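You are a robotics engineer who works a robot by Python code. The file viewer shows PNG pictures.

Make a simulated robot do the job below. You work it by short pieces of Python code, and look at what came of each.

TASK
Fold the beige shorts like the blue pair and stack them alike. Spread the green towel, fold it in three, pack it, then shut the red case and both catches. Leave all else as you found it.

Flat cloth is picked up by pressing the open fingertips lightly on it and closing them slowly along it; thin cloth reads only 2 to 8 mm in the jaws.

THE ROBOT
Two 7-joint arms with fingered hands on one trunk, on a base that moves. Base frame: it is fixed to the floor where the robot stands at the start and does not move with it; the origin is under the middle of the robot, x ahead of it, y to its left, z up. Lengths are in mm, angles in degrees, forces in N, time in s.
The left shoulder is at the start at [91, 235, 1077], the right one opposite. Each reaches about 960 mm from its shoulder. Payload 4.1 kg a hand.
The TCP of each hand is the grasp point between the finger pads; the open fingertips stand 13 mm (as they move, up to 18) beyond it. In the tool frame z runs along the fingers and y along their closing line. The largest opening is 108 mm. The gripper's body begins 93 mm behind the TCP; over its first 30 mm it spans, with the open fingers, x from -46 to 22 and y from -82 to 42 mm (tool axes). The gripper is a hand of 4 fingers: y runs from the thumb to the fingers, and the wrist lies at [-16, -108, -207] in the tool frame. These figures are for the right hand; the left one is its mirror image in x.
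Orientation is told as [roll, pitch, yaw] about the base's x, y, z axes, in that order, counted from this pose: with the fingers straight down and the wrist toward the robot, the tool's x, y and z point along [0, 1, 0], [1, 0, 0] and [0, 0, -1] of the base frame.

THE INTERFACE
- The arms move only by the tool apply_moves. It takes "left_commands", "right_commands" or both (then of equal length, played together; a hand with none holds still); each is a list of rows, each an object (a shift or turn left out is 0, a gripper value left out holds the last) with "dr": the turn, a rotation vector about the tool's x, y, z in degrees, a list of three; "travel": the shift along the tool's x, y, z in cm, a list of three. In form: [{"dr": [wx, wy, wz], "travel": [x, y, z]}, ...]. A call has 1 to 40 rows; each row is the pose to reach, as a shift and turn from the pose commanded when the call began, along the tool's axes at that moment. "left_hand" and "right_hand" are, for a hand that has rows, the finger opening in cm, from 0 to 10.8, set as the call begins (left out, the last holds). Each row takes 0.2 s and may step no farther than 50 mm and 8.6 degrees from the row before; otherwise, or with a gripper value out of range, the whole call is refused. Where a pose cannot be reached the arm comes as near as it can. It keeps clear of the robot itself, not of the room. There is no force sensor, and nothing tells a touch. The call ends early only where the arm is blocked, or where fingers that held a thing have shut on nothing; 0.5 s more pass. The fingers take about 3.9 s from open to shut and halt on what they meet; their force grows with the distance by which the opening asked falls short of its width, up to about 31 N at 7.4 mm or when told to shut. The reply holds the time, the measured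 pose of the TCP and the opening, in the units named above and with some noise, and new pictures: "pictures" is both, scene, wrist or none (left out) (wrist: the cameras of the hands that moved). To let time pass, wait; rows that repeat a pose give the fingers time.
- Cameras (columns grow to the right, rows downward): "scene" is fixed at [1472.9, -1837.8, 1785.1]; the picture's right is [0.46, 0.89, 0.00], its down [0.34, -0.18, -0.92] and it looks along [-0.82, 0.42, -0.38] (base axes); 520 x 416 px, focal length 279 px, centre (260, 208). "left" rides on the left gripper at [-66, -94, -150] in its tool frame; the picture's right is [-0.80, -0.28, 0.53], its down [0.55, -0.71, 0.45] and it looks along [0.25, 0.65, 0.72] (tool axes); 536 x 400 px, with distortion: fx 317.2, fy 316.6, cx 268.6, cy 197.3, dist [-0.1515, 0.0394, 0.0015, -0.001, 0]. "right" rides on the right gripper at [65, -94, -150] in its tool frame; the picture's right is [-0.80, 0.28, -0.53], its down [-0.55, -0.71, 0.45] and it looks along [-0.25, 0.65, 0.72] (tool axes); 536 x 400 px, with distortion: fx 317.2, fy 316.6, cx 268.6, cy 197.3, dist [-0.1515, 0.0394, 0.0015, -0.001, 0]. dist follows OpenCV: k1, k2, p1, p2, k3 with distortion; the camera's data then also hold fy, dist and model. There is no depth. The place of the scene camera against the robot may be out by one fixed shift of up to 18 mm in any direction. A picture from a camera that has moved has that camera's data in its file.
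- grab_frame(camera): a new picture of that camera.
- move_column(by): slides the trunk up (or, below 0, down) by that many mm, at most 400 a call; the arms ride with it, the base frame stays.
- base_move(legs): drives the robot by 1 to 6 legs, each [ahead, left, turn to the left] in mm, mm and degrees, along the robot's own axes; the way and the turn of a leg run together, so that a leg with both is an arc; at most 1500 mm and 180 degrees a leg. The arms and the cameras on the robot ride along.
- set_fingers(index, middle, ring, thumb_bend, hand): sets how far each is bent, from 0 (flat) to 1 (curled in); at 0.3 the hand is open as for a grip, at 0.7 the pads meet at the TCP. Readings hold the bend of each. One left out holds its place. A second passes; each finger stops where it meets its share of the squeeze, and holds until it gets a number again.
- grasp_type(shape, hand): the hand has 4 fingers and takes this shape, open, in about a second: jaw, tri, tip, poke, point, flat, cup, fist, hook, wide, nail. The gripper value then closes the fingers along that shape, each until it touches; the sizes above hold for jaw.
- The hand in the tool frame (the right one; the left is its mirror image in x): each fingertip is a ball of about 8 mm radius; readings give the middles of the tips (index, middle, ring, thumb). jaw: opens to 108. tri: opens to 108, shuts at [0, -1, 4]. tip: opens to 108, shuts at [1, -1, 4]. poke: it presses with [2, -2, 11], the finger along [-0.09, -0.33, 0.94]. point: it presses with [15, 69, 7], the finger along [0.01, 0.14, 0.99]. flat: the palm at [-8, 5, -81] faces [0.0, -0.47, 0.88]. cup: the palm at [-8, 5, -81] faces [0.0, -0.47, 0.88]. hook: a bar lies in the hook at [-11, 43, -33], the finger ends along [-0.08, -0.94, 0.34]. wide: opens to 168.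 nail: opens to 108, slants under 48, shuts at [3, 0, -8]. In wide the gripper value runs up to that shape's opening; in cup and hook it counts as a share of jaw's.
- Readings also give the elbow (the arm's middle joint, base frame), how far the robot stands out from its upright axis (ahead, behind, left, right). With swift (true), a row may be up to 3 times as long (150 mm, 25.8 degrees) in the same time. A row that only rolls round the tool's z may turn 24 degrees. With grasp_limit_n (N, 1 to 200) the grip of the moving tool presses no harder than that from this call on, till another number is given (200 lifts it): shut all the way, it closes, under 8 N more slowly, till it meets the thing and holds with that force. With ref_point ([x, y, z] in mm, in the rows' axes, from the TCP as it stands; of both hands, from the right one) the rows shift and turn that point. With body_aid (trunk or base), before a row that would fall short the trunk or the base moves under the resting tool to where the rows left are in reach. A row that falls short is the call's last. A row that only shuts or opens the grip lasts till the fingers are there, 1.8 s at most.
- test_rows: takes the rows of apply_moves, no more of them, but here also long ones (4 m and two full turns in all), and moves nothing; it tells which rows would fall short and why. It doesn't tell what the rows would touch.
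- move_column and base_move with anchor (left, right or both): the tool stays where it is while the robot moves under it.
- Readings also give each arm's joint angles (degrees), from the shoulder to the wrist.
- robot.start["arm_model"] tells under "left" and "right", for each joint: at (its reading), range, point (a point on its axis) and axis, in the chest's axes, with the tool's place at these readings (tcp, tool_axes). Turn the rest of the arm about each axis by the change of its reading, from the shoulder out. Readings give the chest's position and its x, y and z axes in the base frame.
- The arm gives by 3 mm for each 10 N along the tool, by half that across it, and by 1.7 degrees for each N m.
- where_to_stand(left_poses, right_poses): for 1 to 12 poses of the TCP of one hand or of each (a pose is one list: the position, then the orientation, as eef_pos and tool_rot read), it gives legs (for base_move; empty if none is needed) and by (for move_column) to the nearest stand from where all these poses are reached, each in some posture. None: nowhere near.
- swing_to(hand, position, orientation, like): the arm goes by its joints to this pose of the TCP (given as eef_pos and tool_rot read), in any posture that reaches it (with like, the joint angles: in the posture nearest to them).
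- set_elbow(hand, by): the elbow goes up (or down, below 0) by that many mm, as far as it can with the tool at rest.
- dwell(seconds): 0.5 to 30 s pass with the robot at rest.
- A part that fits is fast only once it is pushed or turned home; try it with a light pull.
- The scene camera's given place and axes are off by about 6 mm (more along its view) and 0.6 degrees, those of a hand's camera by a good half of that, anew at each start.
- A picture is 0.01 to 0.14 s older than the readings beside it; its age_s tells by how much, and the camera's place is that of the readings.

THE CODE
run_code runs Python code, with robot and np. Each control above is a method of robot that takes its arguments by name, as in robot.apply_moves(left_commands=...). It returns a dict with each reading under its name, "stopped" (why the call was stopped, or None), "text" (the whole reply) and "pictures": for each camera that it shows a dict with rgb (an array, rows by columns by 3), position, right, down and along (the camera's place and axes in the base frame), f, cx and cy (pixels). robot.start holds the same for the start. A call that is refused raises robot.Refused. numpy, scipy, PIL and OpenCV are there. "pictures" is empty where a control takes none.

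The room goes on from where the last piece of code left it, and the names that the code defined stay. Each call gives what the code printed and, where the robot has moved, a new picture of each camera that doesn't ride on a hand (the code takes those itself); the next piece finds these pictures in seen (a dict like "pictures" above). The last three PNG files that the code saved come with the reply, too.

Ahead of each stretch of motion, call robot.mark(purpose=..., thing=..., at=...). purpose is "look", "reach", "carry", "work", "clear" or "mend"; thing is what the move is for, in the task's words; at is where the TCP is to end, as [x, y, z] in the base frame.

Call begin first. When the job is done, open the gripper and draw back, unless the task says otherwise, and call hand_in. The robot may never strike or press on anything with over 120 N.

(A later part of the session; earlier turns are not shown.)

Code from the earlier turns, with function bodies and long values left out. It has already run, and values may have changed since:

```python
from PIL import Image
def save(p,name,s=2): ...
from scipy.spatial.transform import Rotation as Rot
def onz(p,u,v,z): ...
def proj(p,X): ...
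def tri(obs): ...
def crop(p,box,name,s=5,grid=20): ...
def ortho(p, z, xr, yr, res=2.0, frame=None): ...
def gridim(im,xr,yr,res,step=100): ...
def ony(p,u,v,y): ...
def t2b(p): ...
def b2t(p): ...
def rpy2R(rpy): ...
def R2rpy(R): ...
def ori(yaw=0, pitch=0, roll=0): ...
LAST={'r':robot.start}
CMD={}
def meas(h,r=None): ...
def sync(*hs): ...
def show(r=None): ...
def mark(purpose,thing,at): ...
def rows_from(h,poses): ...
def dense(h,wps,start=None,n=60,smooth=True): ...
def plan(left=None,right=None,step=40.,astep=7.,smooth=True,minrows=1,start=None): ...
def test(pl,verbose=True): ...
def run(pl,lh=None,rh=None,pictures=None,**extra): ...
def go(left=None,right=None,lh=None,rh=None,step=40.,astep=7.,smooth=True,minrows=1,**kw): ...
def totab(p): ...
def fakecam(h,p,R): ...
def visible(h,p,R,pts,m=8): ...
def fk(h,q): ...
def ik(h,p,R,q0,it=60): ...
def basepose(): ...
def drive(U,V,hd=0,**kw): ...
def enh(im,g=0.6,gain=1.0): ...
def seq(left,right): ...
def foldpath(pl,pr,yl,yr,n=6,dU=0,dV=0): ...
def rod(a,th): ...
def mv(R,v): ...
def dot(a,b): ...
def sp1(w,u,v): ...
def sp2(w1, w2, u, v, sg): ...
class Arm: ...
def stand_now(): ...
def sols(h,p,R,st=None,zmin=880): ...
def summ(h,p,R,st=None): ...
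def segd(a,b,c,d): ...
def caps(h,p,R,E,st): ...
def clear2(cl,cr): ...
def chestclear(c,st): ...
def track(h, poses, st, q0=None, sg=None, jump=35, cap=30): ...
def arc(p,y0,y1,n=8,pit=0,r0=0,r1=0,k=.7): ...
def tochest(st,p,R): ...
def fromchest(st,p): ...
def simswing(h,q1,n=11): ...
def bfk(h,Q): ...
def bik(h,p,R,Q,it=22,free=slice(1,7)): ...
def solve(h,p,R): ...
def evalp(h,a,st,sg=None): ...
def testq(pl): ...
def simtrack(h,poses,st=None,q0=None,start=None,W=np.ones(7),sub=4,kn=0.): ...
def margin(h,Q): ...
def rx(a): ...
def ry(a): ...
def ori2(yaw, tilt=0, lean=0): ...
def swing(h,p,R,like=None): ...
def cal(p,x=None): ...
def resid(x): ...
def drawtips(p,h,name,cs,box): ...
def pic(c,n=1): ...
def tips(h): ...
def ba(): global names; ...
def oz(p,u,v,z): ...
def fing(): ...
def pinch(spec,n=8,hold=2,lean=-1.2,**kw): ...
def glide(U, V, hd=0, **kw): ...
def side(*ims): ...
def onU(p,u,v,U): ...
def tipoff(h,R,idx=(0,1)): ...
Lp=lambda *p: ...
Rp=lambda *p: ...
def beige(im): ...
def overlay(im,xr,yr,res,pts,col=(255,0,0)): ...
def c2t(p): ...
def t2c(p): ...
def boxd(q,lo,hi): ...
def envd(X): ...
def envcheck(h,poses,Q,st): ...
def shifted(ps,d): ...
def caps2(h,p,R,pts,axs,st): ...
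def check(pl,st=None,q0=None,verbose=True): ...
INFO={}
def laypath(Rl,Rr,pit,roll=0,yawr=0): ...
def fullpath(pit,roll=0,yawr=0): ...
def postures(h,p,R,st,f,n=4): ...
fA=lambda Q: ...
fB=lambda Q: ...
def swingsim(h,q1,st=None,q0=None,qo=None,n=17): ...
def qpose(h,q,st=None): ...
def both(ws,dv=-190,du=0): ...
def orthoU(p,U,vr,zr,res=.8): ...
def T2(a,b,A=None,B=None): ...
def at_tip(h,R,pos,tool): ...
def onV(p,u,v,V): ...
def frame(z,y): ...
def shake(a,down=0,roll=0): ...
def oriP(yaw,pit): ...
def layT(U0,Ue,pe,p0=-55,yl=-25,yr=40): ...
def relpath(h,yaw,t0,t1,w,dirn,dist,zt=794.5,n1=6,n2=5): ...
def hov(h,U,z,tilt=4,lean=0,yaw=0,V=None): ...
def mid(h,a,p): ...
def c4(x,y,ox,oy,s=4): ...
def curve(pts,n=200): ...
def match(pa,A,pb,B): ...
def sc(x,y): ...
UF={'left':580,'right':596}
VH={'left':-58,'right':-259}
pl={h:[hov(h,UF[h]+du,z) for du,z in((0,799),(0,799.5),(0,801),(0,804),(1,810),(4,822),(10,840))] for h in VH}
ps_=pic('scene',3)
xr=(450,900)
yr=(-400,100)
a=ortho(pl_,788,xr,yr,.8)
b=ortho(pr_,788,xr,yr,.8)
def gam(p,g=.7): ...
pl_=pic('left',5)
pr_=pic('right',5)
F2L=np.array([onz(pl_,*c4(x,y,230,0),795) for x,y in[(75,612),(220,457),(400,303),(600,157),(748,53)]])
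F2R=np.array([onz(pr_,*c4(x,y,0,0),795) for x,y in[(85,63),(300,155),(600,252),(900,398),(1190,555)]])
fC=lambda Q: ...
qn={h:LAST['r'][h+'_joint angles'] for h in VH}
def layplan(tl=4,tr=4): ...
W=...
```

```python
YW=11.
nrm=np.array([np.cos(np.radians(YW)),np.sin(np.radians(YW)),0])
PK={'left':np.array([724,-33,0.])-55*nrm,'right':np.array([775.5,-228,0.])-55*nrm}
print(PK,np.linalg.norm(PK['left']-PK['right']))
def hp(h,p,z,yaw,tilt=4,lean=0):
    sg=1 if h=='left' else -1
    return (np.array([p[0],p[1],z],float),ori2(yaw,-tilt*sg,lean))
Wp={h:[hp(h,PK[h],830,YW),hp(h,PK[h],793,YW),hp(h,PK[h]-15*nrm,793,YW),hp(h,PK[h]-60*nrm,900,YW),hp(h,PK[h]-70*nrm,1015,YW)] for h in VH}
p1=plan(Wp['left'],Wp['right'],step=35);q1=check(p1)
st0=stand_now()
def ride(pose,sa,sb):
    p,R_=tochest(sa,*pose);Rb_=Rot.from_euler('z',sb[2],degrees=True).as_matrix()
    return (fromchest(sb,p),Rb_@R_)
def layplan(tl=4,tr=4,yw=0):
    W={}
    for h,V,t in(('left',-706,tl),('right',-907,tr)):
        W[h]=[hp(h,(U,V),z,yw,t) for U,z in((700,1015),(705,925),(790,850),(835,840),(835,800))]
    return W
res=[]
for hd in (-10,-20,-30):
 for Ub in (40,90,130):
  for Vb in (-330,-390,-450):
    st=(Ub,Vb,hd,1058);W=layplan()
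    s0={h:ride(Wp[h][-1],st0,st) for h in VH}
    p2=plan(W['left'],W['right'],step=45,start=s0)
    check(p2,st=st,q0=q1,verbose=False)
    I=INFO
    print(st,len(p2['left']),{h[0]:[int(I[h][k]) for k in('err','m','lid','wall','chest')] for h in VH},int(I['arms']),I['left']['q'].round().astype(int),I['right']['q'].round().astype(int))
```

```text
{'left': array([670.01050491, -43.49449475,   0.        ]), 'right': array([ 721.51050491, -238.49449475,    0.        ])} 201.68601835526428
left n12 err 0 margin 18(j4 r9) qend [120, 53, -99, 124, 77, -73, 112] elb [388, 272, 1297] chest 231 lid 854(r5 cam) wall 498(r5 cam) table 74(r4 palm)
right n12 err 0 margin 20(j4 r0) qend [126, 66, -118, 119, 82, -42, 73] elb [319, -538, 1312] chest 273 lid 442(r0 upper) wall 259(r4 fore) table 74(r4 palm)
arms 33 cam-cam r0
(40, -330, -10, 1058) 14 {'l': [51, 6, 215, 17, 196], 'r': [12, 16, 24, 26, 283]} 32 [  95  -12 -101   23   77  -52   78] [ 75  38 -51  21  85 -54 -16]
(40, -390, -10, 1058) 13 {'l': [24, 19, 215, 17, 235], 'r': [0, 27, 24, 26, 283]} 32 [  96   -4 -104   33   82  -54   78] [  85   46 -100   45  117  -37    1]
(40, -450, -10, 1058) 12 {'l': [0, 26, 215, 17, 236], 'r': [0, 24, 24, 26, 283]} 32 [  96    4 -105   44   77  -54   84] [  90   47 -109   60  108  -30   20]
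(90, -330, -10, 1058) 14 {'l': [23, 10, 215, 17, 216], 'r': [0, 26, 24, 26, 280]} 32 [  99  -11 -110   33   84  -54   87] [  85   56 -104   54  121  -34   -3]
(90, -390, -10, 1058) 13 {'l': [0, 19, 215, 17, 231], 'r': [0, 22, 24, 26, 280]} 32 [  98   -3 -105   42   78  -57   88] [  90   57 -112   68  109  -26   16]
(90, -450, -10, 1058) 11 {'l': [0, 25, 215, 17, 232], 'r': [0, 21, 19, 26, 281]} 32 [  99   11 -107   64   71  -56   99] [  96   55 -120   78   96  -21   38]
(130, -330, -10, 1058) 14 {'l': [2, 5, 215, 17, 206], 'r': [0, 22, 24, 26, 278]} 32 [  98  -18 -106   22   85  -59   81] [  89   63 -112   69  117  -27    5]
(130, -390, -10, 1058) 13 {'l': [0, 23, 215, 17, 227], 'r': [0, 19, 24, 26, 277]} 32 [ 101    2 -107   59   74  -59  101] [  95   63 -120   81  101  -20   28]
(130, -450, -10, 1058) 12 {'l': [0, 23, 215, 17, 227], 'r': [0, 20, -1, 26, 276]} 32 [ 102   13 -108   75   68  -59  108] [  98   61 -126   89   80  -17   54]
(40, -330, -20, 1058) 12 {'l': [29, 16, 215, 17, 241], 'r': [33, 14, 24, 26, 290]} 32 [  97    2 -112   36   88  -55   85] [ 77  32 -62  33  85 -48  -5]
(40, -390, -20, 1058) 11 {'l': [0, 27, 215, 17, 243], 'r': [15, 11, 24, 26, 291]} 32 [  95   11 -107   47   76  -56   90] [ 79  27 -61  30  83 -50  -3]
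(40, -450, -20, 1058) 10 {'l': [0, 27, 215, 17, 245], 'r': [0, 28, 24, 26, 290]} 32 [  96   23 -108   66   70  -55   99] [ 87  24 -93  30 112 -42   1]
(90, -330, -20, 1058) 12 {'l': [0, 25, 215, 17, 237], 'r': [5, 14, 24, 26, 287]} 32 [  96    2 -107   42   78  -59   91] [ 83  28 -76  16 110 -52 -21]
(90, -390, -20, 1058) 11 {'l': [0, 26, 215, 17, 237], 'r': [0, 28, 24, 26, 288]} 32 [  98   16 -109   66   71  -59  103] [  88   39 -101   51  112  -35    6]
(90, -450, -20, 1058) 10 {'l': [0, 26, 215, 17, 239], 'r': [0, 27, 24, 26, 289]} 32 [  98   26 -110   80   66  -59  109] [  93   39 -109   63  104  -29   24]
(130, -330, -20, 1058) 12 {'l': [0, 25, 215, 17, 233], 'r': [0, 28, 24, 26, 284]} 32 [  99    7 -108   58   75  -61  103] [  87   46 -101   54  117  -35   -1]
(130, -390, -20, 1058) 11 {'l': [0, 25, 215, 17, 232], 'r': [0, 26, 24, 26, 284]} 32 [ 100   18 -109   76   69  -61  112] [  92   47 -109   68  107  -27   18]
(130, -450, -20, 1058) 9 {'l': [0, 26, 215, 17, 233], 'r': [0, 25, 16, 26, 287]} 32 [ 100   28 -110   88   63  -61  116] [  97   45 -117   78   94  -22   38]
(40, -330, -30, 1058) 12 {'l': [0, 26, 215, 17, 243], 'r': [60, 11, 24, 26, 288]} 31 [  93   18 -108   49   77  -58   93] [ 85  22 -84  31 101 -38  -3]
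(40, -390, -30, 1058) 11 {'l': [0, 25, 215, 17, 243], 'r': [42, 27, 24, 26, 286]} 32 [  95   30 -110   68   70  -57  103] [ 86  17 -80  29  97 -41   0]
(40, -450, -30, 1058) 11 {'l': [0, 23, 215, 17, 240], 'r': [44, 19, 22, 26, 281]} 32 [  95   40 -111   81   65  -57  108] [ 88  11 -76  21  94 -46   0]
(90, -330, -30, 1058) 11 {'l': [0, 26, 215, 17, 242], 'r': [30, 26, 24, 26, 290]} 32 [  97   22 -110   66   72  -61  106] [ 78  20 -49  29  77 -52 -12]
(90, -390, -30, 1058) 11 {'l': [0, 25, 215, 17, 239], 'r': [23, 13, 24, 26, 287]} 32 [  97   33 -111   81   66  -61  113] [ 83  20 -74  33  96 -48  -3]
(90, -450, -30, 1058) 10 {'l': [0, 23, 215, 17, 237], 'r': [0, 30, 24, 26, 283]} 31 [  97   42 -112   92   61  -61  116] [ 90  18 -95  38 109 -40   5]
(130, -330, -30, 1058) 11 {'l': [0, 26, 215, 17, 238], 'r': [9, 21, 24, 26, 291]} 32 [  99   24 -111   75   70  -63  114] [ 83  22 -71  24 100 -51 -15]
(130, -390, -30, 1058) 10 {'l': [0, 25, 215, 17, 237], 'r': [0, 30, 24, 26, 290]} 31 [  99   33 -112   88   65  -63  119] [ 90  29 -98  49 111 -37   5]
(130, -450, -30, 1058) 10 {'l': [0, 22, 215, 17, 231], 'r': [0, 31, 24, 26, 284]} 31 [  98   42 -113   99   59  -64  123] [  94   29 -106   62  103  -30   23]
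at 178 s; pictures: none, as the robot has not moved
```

```python
W={h:[hp(h,PK[h]-10*nrm,828,YW),hp(h,PK[h],808,YW)] for h in VH}
pl=plan(W['left'],W['right'],step=28)
for h in VH: pl[h]+=[hp(h,PK[h],z,YW) for z in (799,793.2)]
mark('reach','green towel',pl['right'][-1][0])
r=run(pl);fing()
mark('work','green towel',pl['right'][-1][0])
r=pinch({'left':-14,'right':-14},n=12,hold=3,lean=-1.2);fing()
pl={h:[(CMD[h][0]-nrm*du+[0,0,dz],CMD[h][1]) for du,dz in ((0,8),(3,22),(10,45),(20,70))] for h in VH}
mark('carry','green towel',pl['right'][-1][0])
r=run(pl);show();fing()
pl_=pic('left',1);pr_=pic('right',1);ps_=pic('scene',3)
save(gam(pl_),'l.png');save(gam(pr_),'r.png');crop(ps_,(430,190,520,270),'s.png',9)
```

```text
left [0.44, 0.44, 0.44, 0.45] [[-8.9, 43.2, 4.6], [9.6, 43.5, 4.5], [28.0, 42.4, 0.5], [5.5, -43.0, 3.0]] z [790.8 789.6 792.3 790.9]
right [0.45, 0.45, 0.44, 0.43] [[8.2, 42.3, 3.8], [-9.9, 41.6, 3.7], [-27.1, 43.8, 0.5], [-4.4, -43.8, 3.2]] z [793.1 791.9 794.  792.2]
left [0.7, 0.71, 0.71, 0.66] [[-9.4, 3.0, 5.1], [12.5, 5.5, 3.1], [27.4, 0.9, 1.1], [-0.1, -12.7, 2.7]] z [790.5 790.9 791.6 791.8]
right [0.71, 0.71, 0.71, 0.62] [[7.9, -2.5, 3.1], [-9.7, 1.3, 4.0], [-28.0, 1.7, 1.2], [0.4, -16.6, 3.1]] z [793.2 791.2 792.7 792.4]
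left [636.6 -51.2 863.5] [-4.  -1.3 11. ] open 0.0 cmd [636.6 -50.  863.2] q [105, 46, -107, 122, 54, -69, 122] elb [ 438.  262. 1207.]
right [ 687.3 -246.1  862. ] [ 4.  -1.1 10.9] open 0.0 cmd [ 688.1 -245.   863.2] q [106, 60, -118, 115, 50, -38, 92] elb [ 386. -536. 1219.]
base [  8. -96.] -0.6 chest z 1057.8 t 184.4 stopped None
left [0.7, 0.7, 0.71, 0.67] [[-10.1, 2.0, 3.9], [13.3, 3.8, 5.4], [27.4, 0.9, 1.1], [-0.1, -13.7, 3.0]] z [860.4 857.3 860.5 860.2]
right [0.71, 0.71, 0.71, 0.64] [[7.6, -0.5, 3.0], [-8.5, 1.2, 4.7], [-28.5, 1.4, 0.6], [0.1, -16.2, 2.4]] z [859.5 856.7 859.4 859.3]
at 185 s; pictures: scene, l.png, r.png, s.png
```

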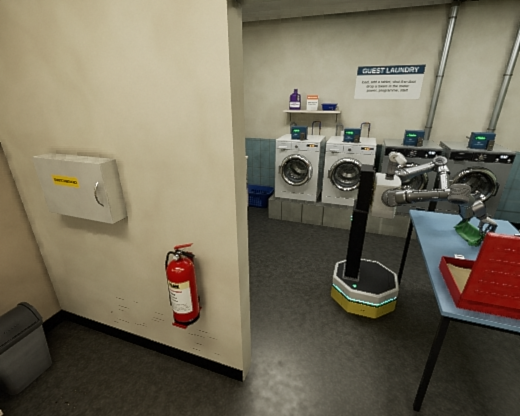

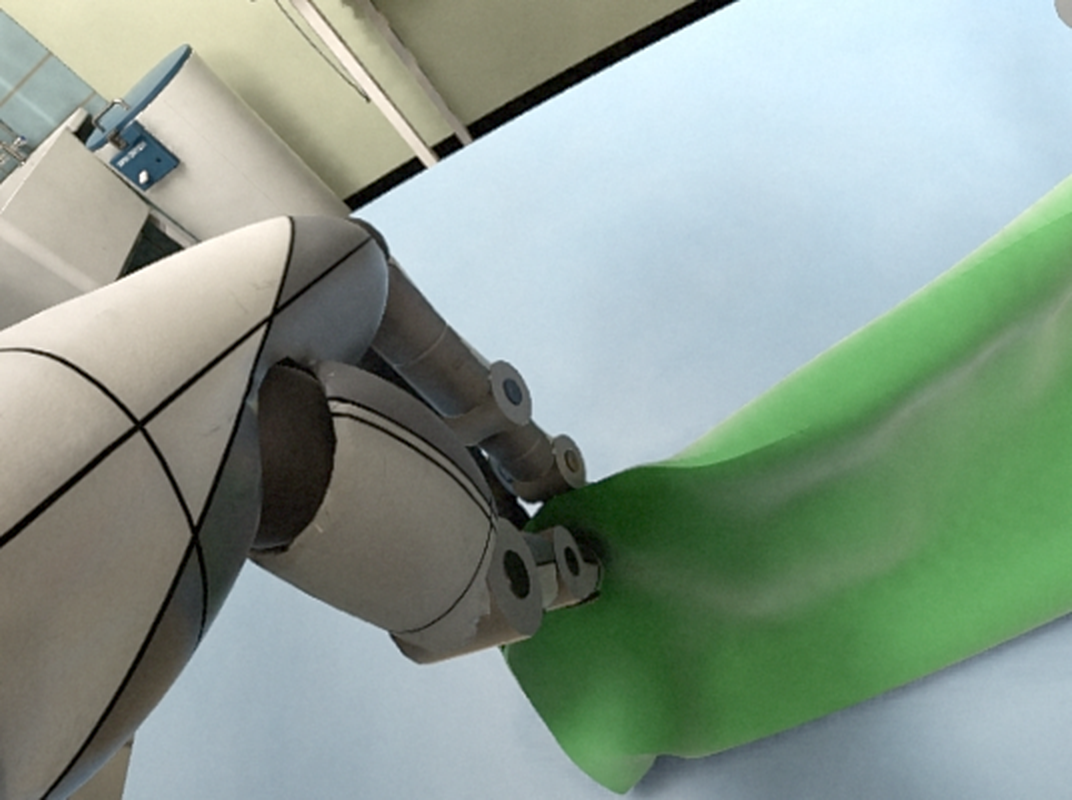

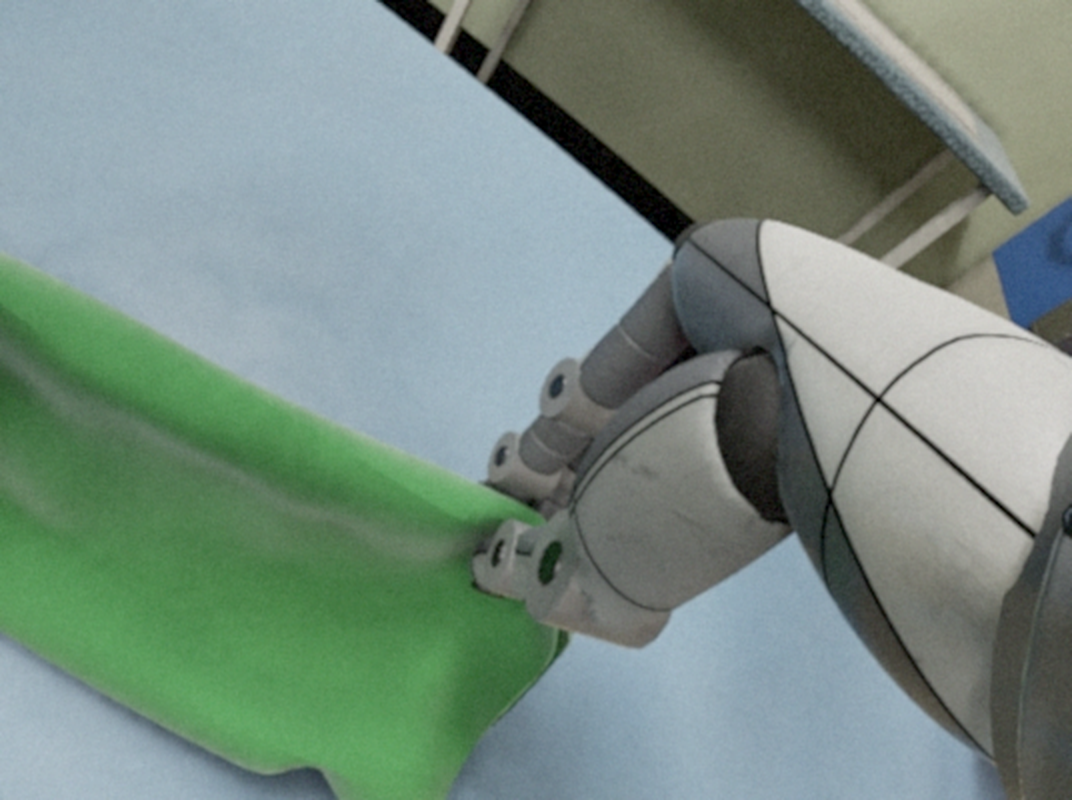

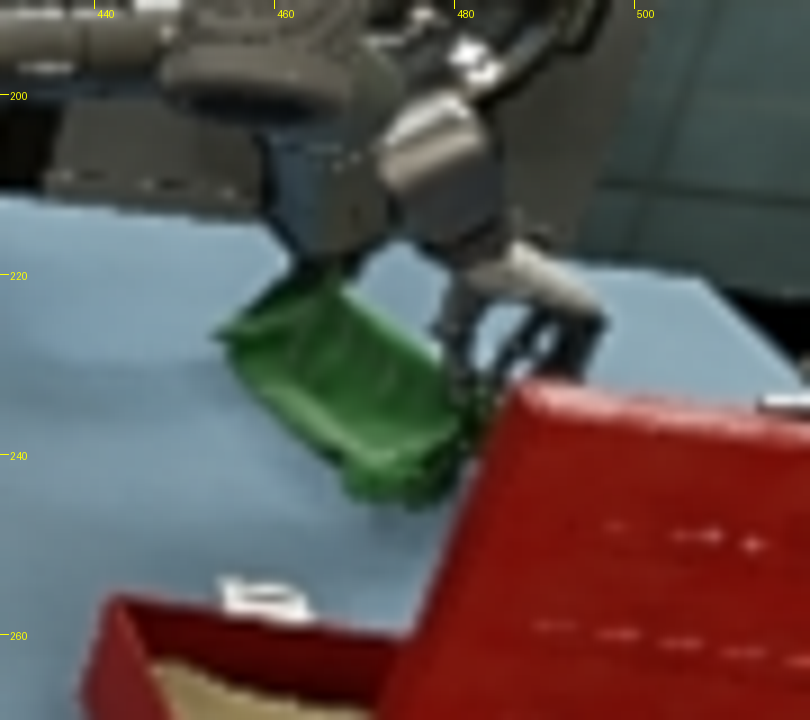

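```python
STC=(130,-390,-20,1058);st0=stand_now()
VC={'left':-705,'right':-906}
tgt={h:ride(hp(h,(700,VC[h]),1030,0,4 if h=='left' else 2),STC,st0) for h in VC}
print({h:(tgt[h][0].round(),R2rpy(tgt[h][1]).round(1)) for h in tgt})
W={h:[hp(h,(CMD[h][0]-nrm*22)[:2],945,YW),(0.5*(tgt[h][0]+np.r_[(CMD[h][0]-nrm*22)[:2],0])*[1,1,0]+[0,0,1012],hp(h,(0,0),0,15,4 if h=='left' else 3)[1]),tgt[h]] for h in VC}
pl=plan(W['left'],W['right'],step=28);q=check(pl)
print([round(np.linalg.norm(a[0]-b[0])) for a,b in zip(pl['left'],pl['right'])])
mark('carry','green towel',[835,VC['right'],800])
r=run(pl);show();fing()
pl_=pic('left',1);pr_=pic('right',1);ps_=pic('scene',3)
save(gam(pl_),'l.png');save(gam(pr_),'r.png');crop(ps_,(430,170,520,270),'s.png',9)
```

```text
{'left': (array([ 650., -204., 1030.]), array([-4. ,  0. , 19.4])), 'right': (array([ 717., -393., 1030.]), array([ 2. ,  0. , 19.4]))}
left n10 err 0 margin 19(j4 r2) qend [122, 28, -96, 96, 86, -79, 114] elb [422, 109, 1291] chest 240 lid 721(r9 cam) wall 447(r9 cam) table 169(r0 palm)
right n10 err 0 margin 25(j4 r2) qend [120, 72, -115, 99, 106, -42, 26] elb [306, -580, 1280] chest 287 lid 429(r9 upper) wall 306(r9 palm) table 169(r0 palm)
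arms 27 cam-cam r9
[202, 202, 202, 202, 201, 201, 201, 201, 201, 201]
left [ 649.7 -203.9 1029.7] [-4.  -0.1 19.2] open 0.0 cmd [ 649.8 -203.5 1029.8] q [122, 28, -95, 96, 85, -80, 115] elb [ 420.  112. 1291.]
right [ 716.  -393.2 1029.1] [ 2.1  0.  19.3] open 0.0 cmd [ 716.6 -393.1 1029.8] q [120, 73, -115, 100, 105, -42, 28] elb [ 302. -582. 1282.]
base [  8. -96.] -0.6 chest z 1057.9 t 187.7 stopped None
left [0.7, 0.7, 0.71, 0.67] [[-10.1, 2.0, 3.9], [13.3, 3.8, 5.4], [27.4, 0.9, 1.1], [-0.1, -13.7, 3.0]] z [1026.5 1023.4 1026.7 1026.7]
right [0.71, 0.71, 0.71, 0.64] [[7.6, -0.5, 3.0], [-8.5, 1.2, 4.7], [-28.5, 1.4, 0.6], [0.1, -16.2, 2.4]] z [1026.4 1024.1 1027.5 1026.7]
at 188 s; pictures: scene, l.png, r.png, s.png
```

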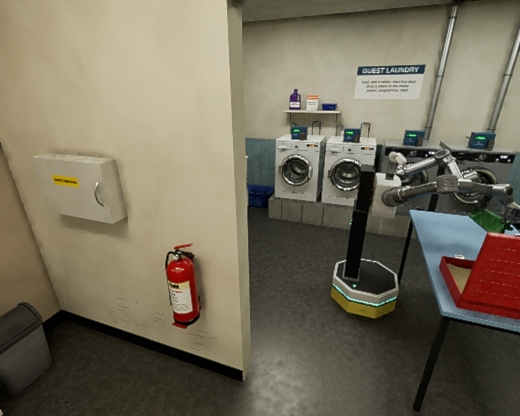

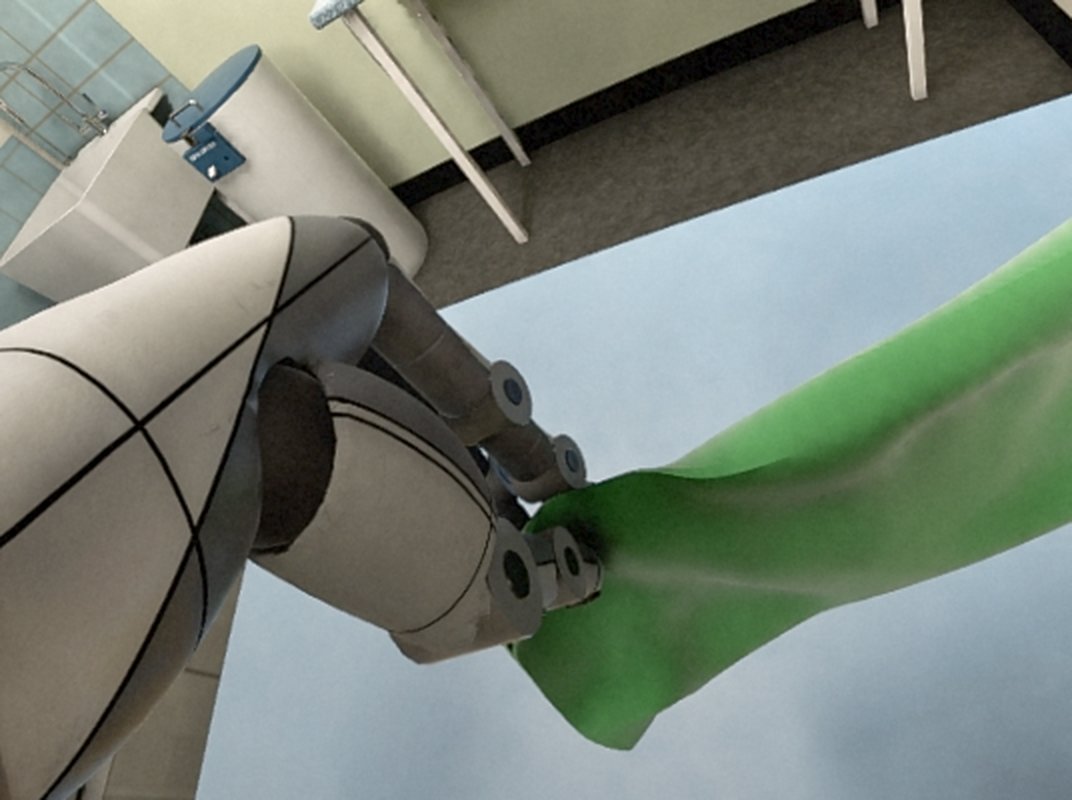

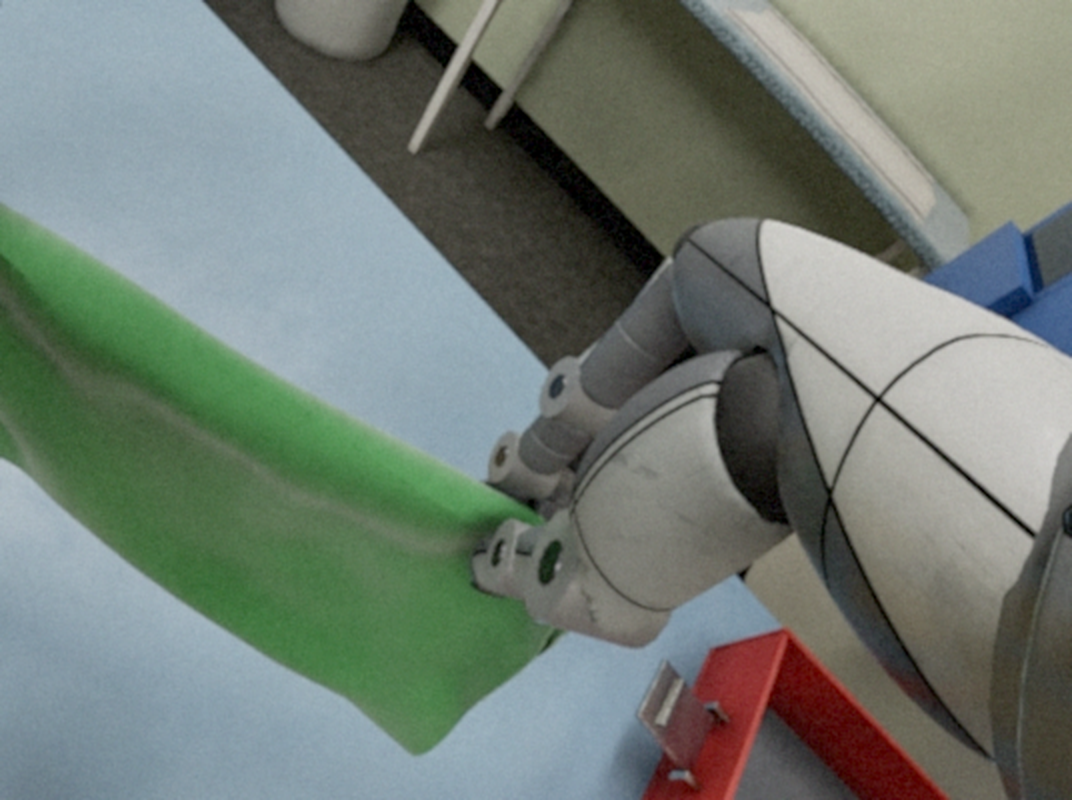

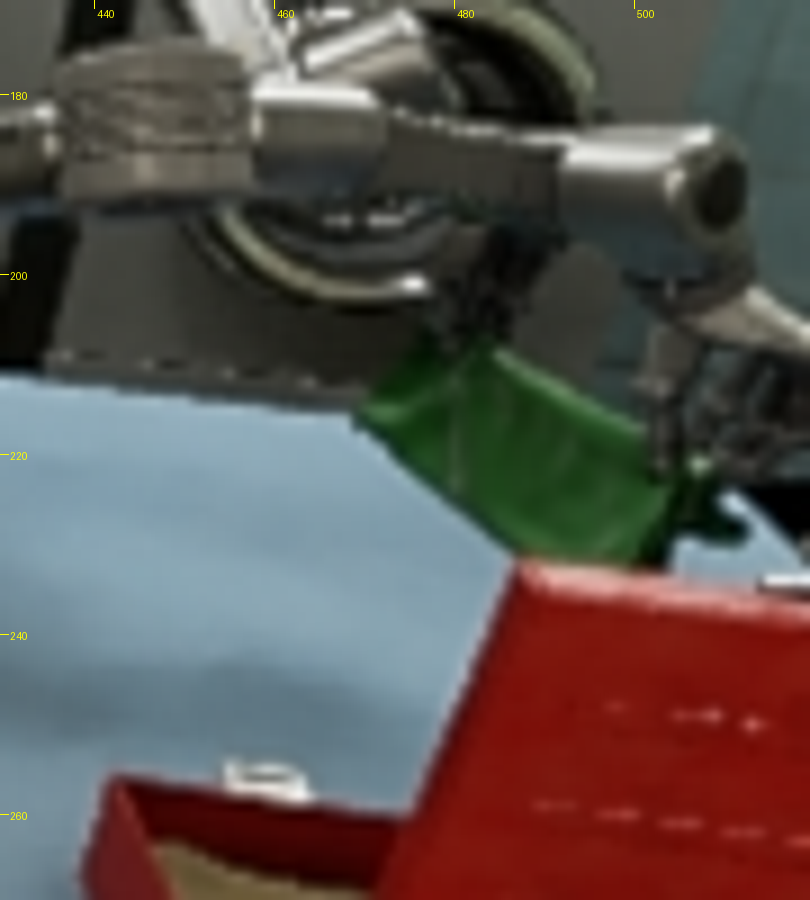

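```python
CP=[pic('right',4)]
st0=stand_now();qn={h:LAST['r'][h+'_joint angles'] for h in VH}
for a_ in (.5,.75,1.):
    st=tuple(np.array(st0)+(np.array(STC)-np.array(st0))*a_)
    check({h:[ride(CMD[h],st0,st)] for h in VC},st=st,q0=qn)
mark('carry','green towel',[835,VC['right'],800])
r=glide(130,-390,-20);show();fing()
pl_=pic('left',2);pr_=pic('right',2);ps_=pic('scene',3)
save(gam(pl_),'l.png');save(gam(pr_),'r.png');crop(ps_,(380,150,520,330),'s.png',5)
```

```text
left n1 err 0 margin 35(j6 r0) qend [121, 28, -95, 96, 86, -80, 114] elb [514, -110, 1288] chest 245 lid 482(r0 cam) wall 290(r0 palm) table 269(r0 upper)
right n1 err 0 margin 32(j3 r0) qend [120, 72, -115, 99, 106, -42, 26] elb [282, -771, 1280] chest 327 lid 249(r0 upper) wall 230(r0 palm) table 303(r0 upper)
arms 27 cam-cam r0
left n1 err 0 margin 35(j6 r0) qend [121, 28, -95, 96, 86, -80, 114] elb [554, -222, 1288] chest 245 lid 366(r0 cam) wall 237(r0 palm) table 257(r0 upper)
right n1 err 0 margin 32(j3 r0) qend [120, 72, -115, 99, 106, -42, 26] elb [267, -860, 1280] chest 327 lid 174(r0 upper) wall 270(r0 palm) table 298(r0 upper)
arms 27 cam-cam r0
left n1 err 0 margin 35(j6 r0) qend [121, 28, -95, 96, 86, -80, 114] elb [591, -334, 1288] chest 245 lid 252(r0 cam) wall 231(r0 palm) table 252(r0 upper)
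right n1 err 0 margin 32(j3 r0) qend [120, 72, -115, 99, 106, -42, 26] elb [251, -946, 1280] chest 327 lid 64(r0 fing) wall 236(r0 palm) table 294(r0 upper)
arms 27 cam-cam r0
left [ 697.3 -710.  1029.2] [-3.9 -0.1 -0.4] open 0.0 cmd [ 697.3 -710.  1029.2] q [122, 28, -95, 96, 85, -80, 115] elb [ 587. -335. 1291.]
right [ 696.  -910.6 1028.9] [ 2.1  0.  -0.4] open 0.0 cmd [ 696.  -910.6 1028.9] q [120, 73, -115, 100, 105, -42, 27] elb [ 243. -948. 1282.]
base [ 130. -388.] -19.9 chest z 1057.8 t 191.0 stopped None
left [0.7, 0.7, 0.71, 0.67] [[-10.1, 2.0, 3.9], [13.3, 3.8, 5.4], [27.4, 0.9, 1.1], [-0.1, -13.7, 3.0]] z [1026.  1022.9 1026.2 1026.2]
right [0.71, 0.71, 0.71, 0.64] [[7.6, -0.5, 3.0], [-8.5, 1.2, 4.7], [-28.5, 1.4, 0.6], [0.1, -16.2, 2.4]] z [1026.2 1023.9 1027.3 1026.5]
at 191 s; pictures: scene, l.png, r.png, s.png
```

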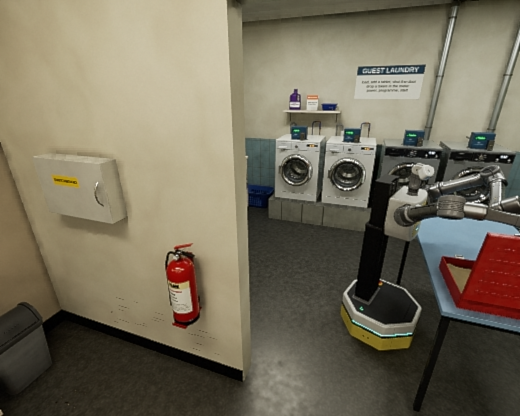

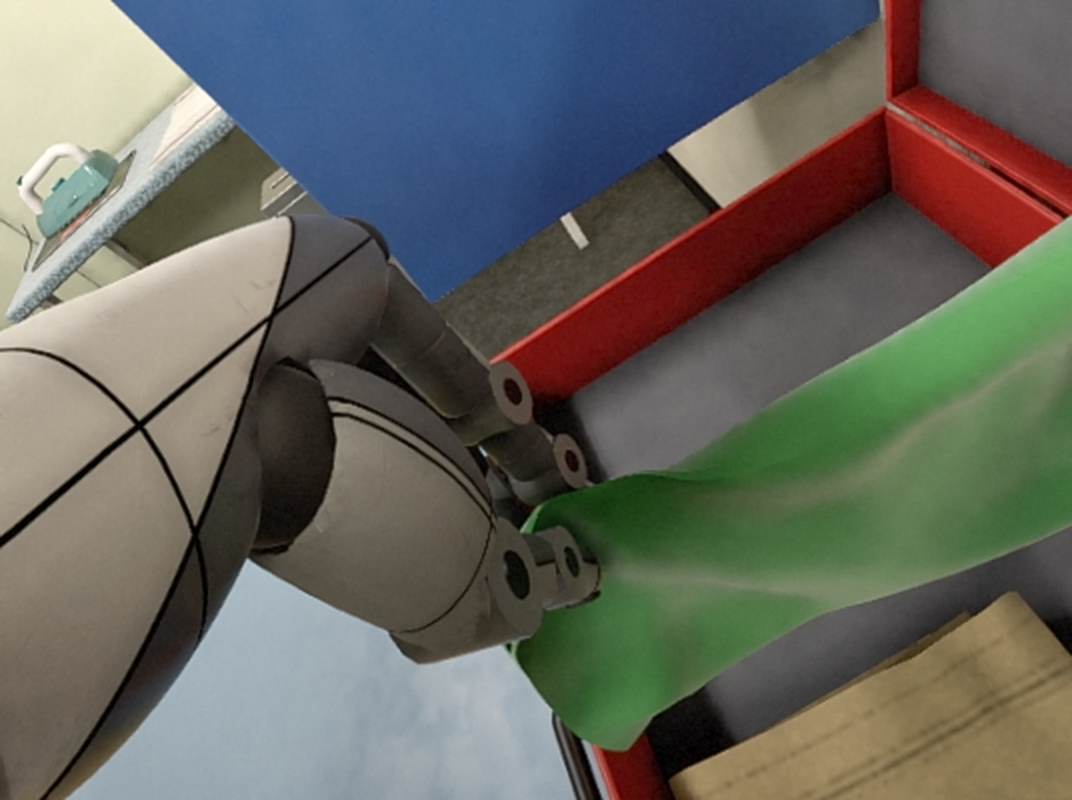

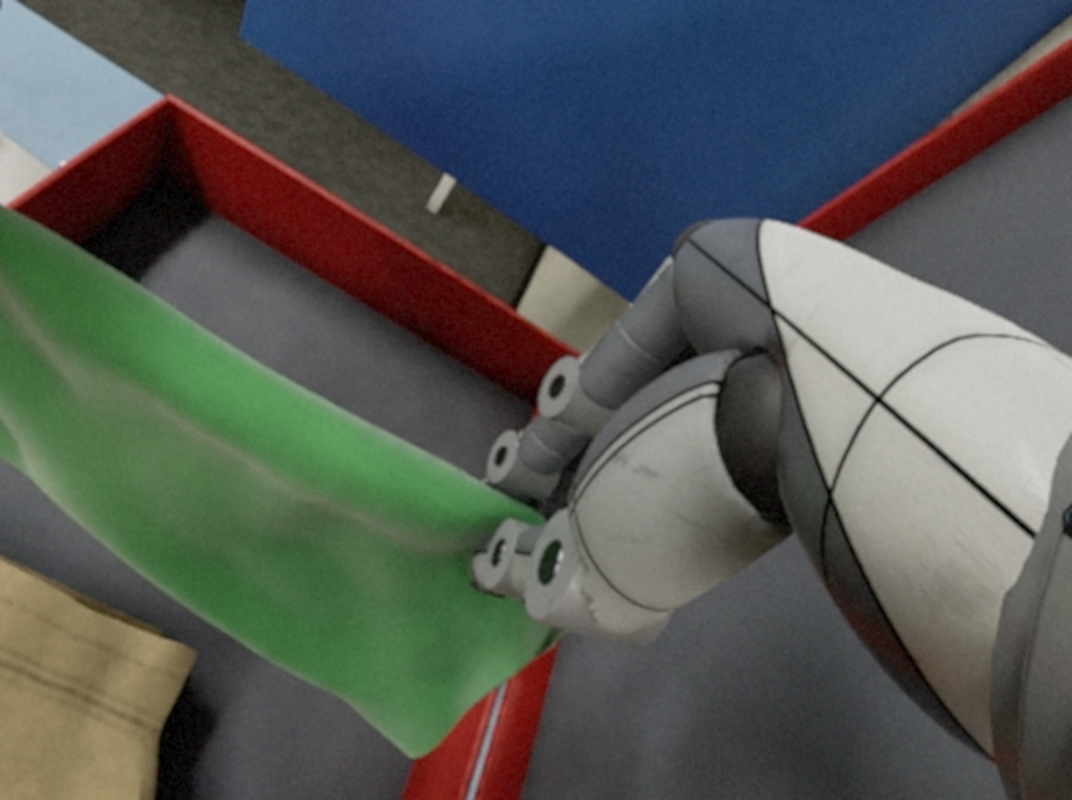

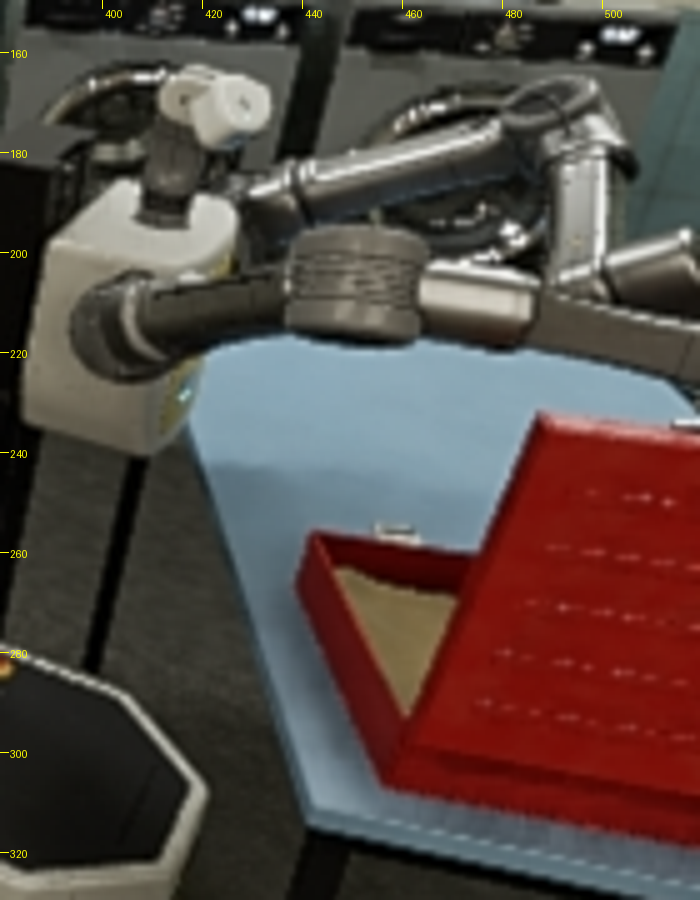

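```python
print('far-front top',oz(pr_,170,95,863),'inner floor',oz(pr_,213,215,785))
print('far-back top',oz(pl_,886,106,863),'floor',oz(pl_,891,192,785))
print('back wall inner top',oz(pr_,413,758,863),oz(pr_,402,798,863),'hinge',oz(pr_,505,684,865),oz(pr_,470,798,865))
print('front wall',oz(pl_,592,745,863),oz(pl_,610,798,863),oz(pr_,8,205,863))
print('waist',tri([(pl_,1013/2,592/2),(pr_,197/2,652/2)]),oz(pl_,668,780,800),oz(pr_,197,652,800))
for z in (880,900,920): print(z,'towel corners',oz(pl_,630,748,z),oz(pr_,420,755,z))
print('dent',tri([(pl_,656/2,716/2),(pr_,15/2,462/2)]))
print(c2t(np.array([[575,0,863],[575,-360,863],[330,-354,863],[330,-6,863.]])))
CP.append(pl_);CP.append(pr_)
```

```text
far-front top [ 936.8 -631.6  863. ] inner floor [ 932.5 -682.9  785. ]
far-back top [ 947.5 -988.3  863. ] floor [ 944.3 -982.8  785. ]
back wall inner top [ 647.9 -960.1  863. ] [ 629.8 -961.8  863. ] hinge [ 698.8 -993.3  865. ] [ 640.8 -993.7  865. ]
front wall [ 671.9 -636.3  863. ] [ 646.2 -636.6  863. ] [ 795.7 -634.3  863. ]
waist (array([ 655.28437101, -849.00730255,  824.48513187]), [0.32849323909469746, 0.3284932390947897]) [ 650.9 -647.6  800. ] [ 659.5 -848.5  800. ]
880 towel corners [ 660.4 -660.1  880. ] [ 647.7 -956.9  880. ]
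900 towel corners [ 656.9 -666.8  900. ] [ 644.6 -949.8  900. ]
920 towel corners [ 653.4 -673.6  920. ] [ 641.5 -942.7  920. ]
dent (array([ 784.59887739, -555.15090813,  399.46181475]), [22.730361761636978, 22.730361761637024])
Traceback (most recent call last):
  File "code117", line 8, in <module>
    print(c2t(np.array([[575,0,863],[575,-360,863],[330,-354,863],[330,-6,863.]])))
          ~~~^^^^^^^^^^^^^^^^^^^^^^^^^^^^^^^^^^^^^^^^^^^^^^^^^^^^^^^^^^^^^^^^^^^^^
  File "code47", line 4, in c2t
    def c2t(p): return C0+CR.T@np.array(p,float)
                          ~~~~^~~~~~~~~~~~~~~~~~
ValueError: matmul: Input operand 1 has a mismatch in its core dimension 0, with gufunc signature (n?,k),(k,m?)->(n?,m?) (size 4 is different from 3)
at 191 s; pictures: none, as the robot has not moved
```

```python
VC={'left':-707,'right':-908};TL={'left':4,'right':2}
W={h:[hp(h,(U,VC[h]),z,0,TL[h]) for U,z in((735,975),(752,915),(800,872),(832,846),(838,825))] for h in VC}
pl=plan(W['left'],W['right'],step=22)
for h in VC: pl[h]+=[hp(h,(839,VC[h]),z,0,TL[h]) for z in (814,806)]
check(pl);print(testq(pl)[:150])
mark('carry','green towel',pl['right'][-1][0])
r=run(pl);show();fing()
pl_=pic('left',2);pr_=pic('right',2)
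save(gam(pl_),'l.png');save(gam(pr_),'r.png')
```

```text
left n14 err 0 margin 37(j6 r0) qend [100, 18, -108, 74, 69, -62, 110] elb [637, -366, 1126] chest 247 lid 215(r13 cam) wall 23(r13 palm) table 87(r13 palm)
right n14 err 0 margin 29(j3 r5) qend [93, 47, -111, 68, 105, -27, 19] elb [412, -898, 1136] chest 329 lid 28(r13 palm) wall 33(r13 palm) table 88(r13 palm)
arms 27 cam-cam r0
every row is in reach
left [ 838.3 -707.3  807. ] [-4.1  0.  -0.1] open 0.0 cmd [ 839. -707.  806.] q [100, 19, -108, 75, 68, -62, 111] elb [ 637. -364. 1132.]
right [ 840.2 -906.5  810.4] [ 1.9 -0.1  0.1] open 0.0 cmd [ 839. -908.  806.] q [94, 47, -112, 69, 104, -27, 21] elb [ 409. -899. 1144.]
base [ 130. -388.] -19.8 chest z 1058.9 t 194.3 stopped None
left [0.7, 0.7, 0.71, 0.67] [[-10.1, 2.0, 3.9], [13.3, 3.8, 5.4], [27.4, 0.9, 1.1], [-0.1, -13.7, 3.0]] z [803.8 800.7 803.9 804. ]
right [0.71, 0.71, 0.71, 0.64] [[9.4, 0.7, 3.7], [-7.3, 2.1, 4.7], [-28.5, 1.4, 0.6], [0.1, -16.2, 2.4]] z [807.  805.5 808.9 808. ]
at 195 s; pictures: scene, l.png, r.png
```

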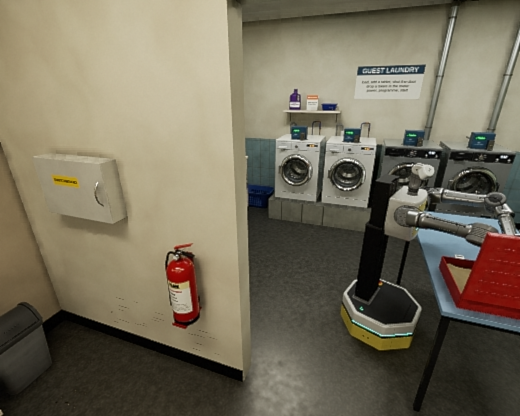

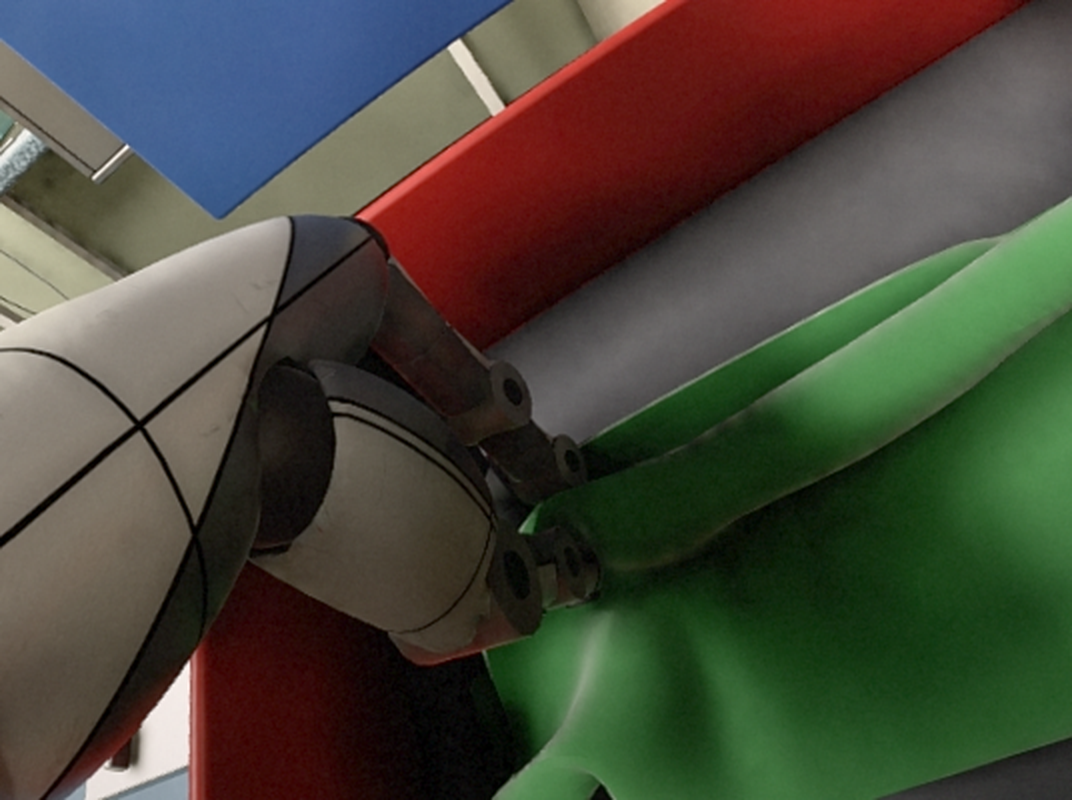

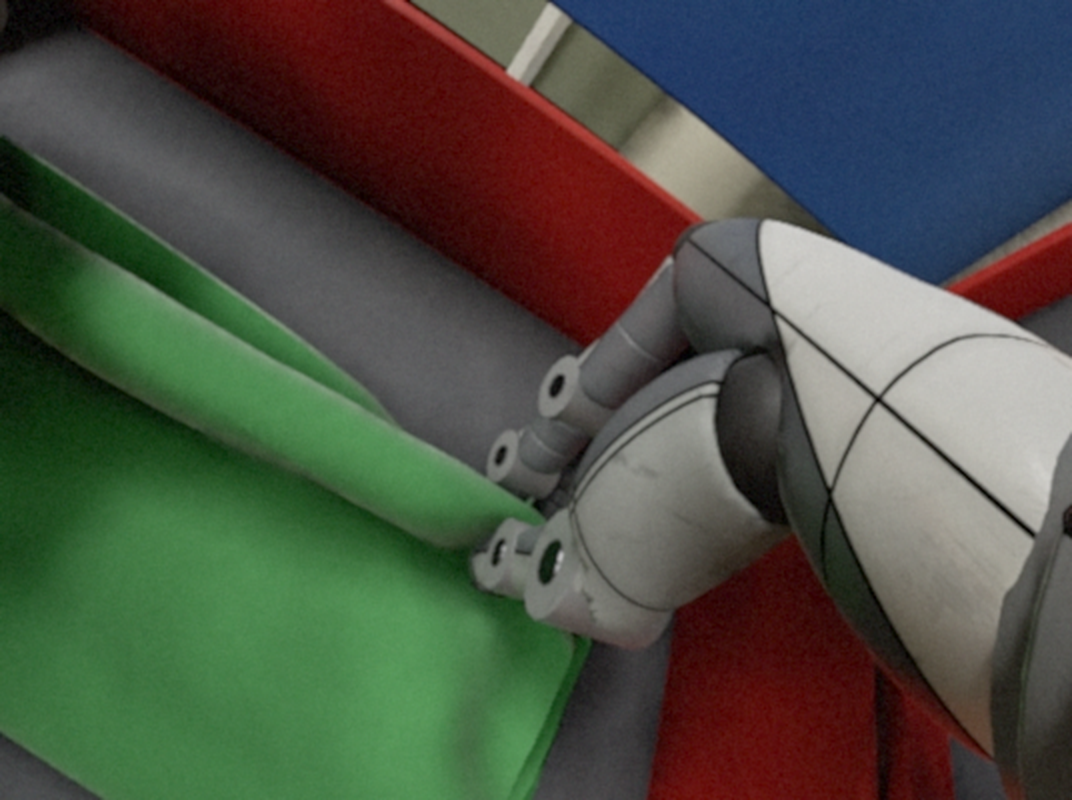

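```python
pl_=pic('left',5);pr_=pic('right',5)
xr=(680,960);yr=(-1000,-620)
a=ortho(gam(pl_,.55),795,xr,yr,.5);b=ortho(gam(pr_,.55),795,xr,yr,.5)
Image.fromarray(np.hstack([np.array(gridim(a,xr,yr,.5,50)),np.array(gridim(b,xr,yr,.5,50))])).save('o.png')
crop(gam(pr_,.55),(130,170,340,400),'r.png',5)
```

```text
at 195 s; pictures: o.png, r.png
```

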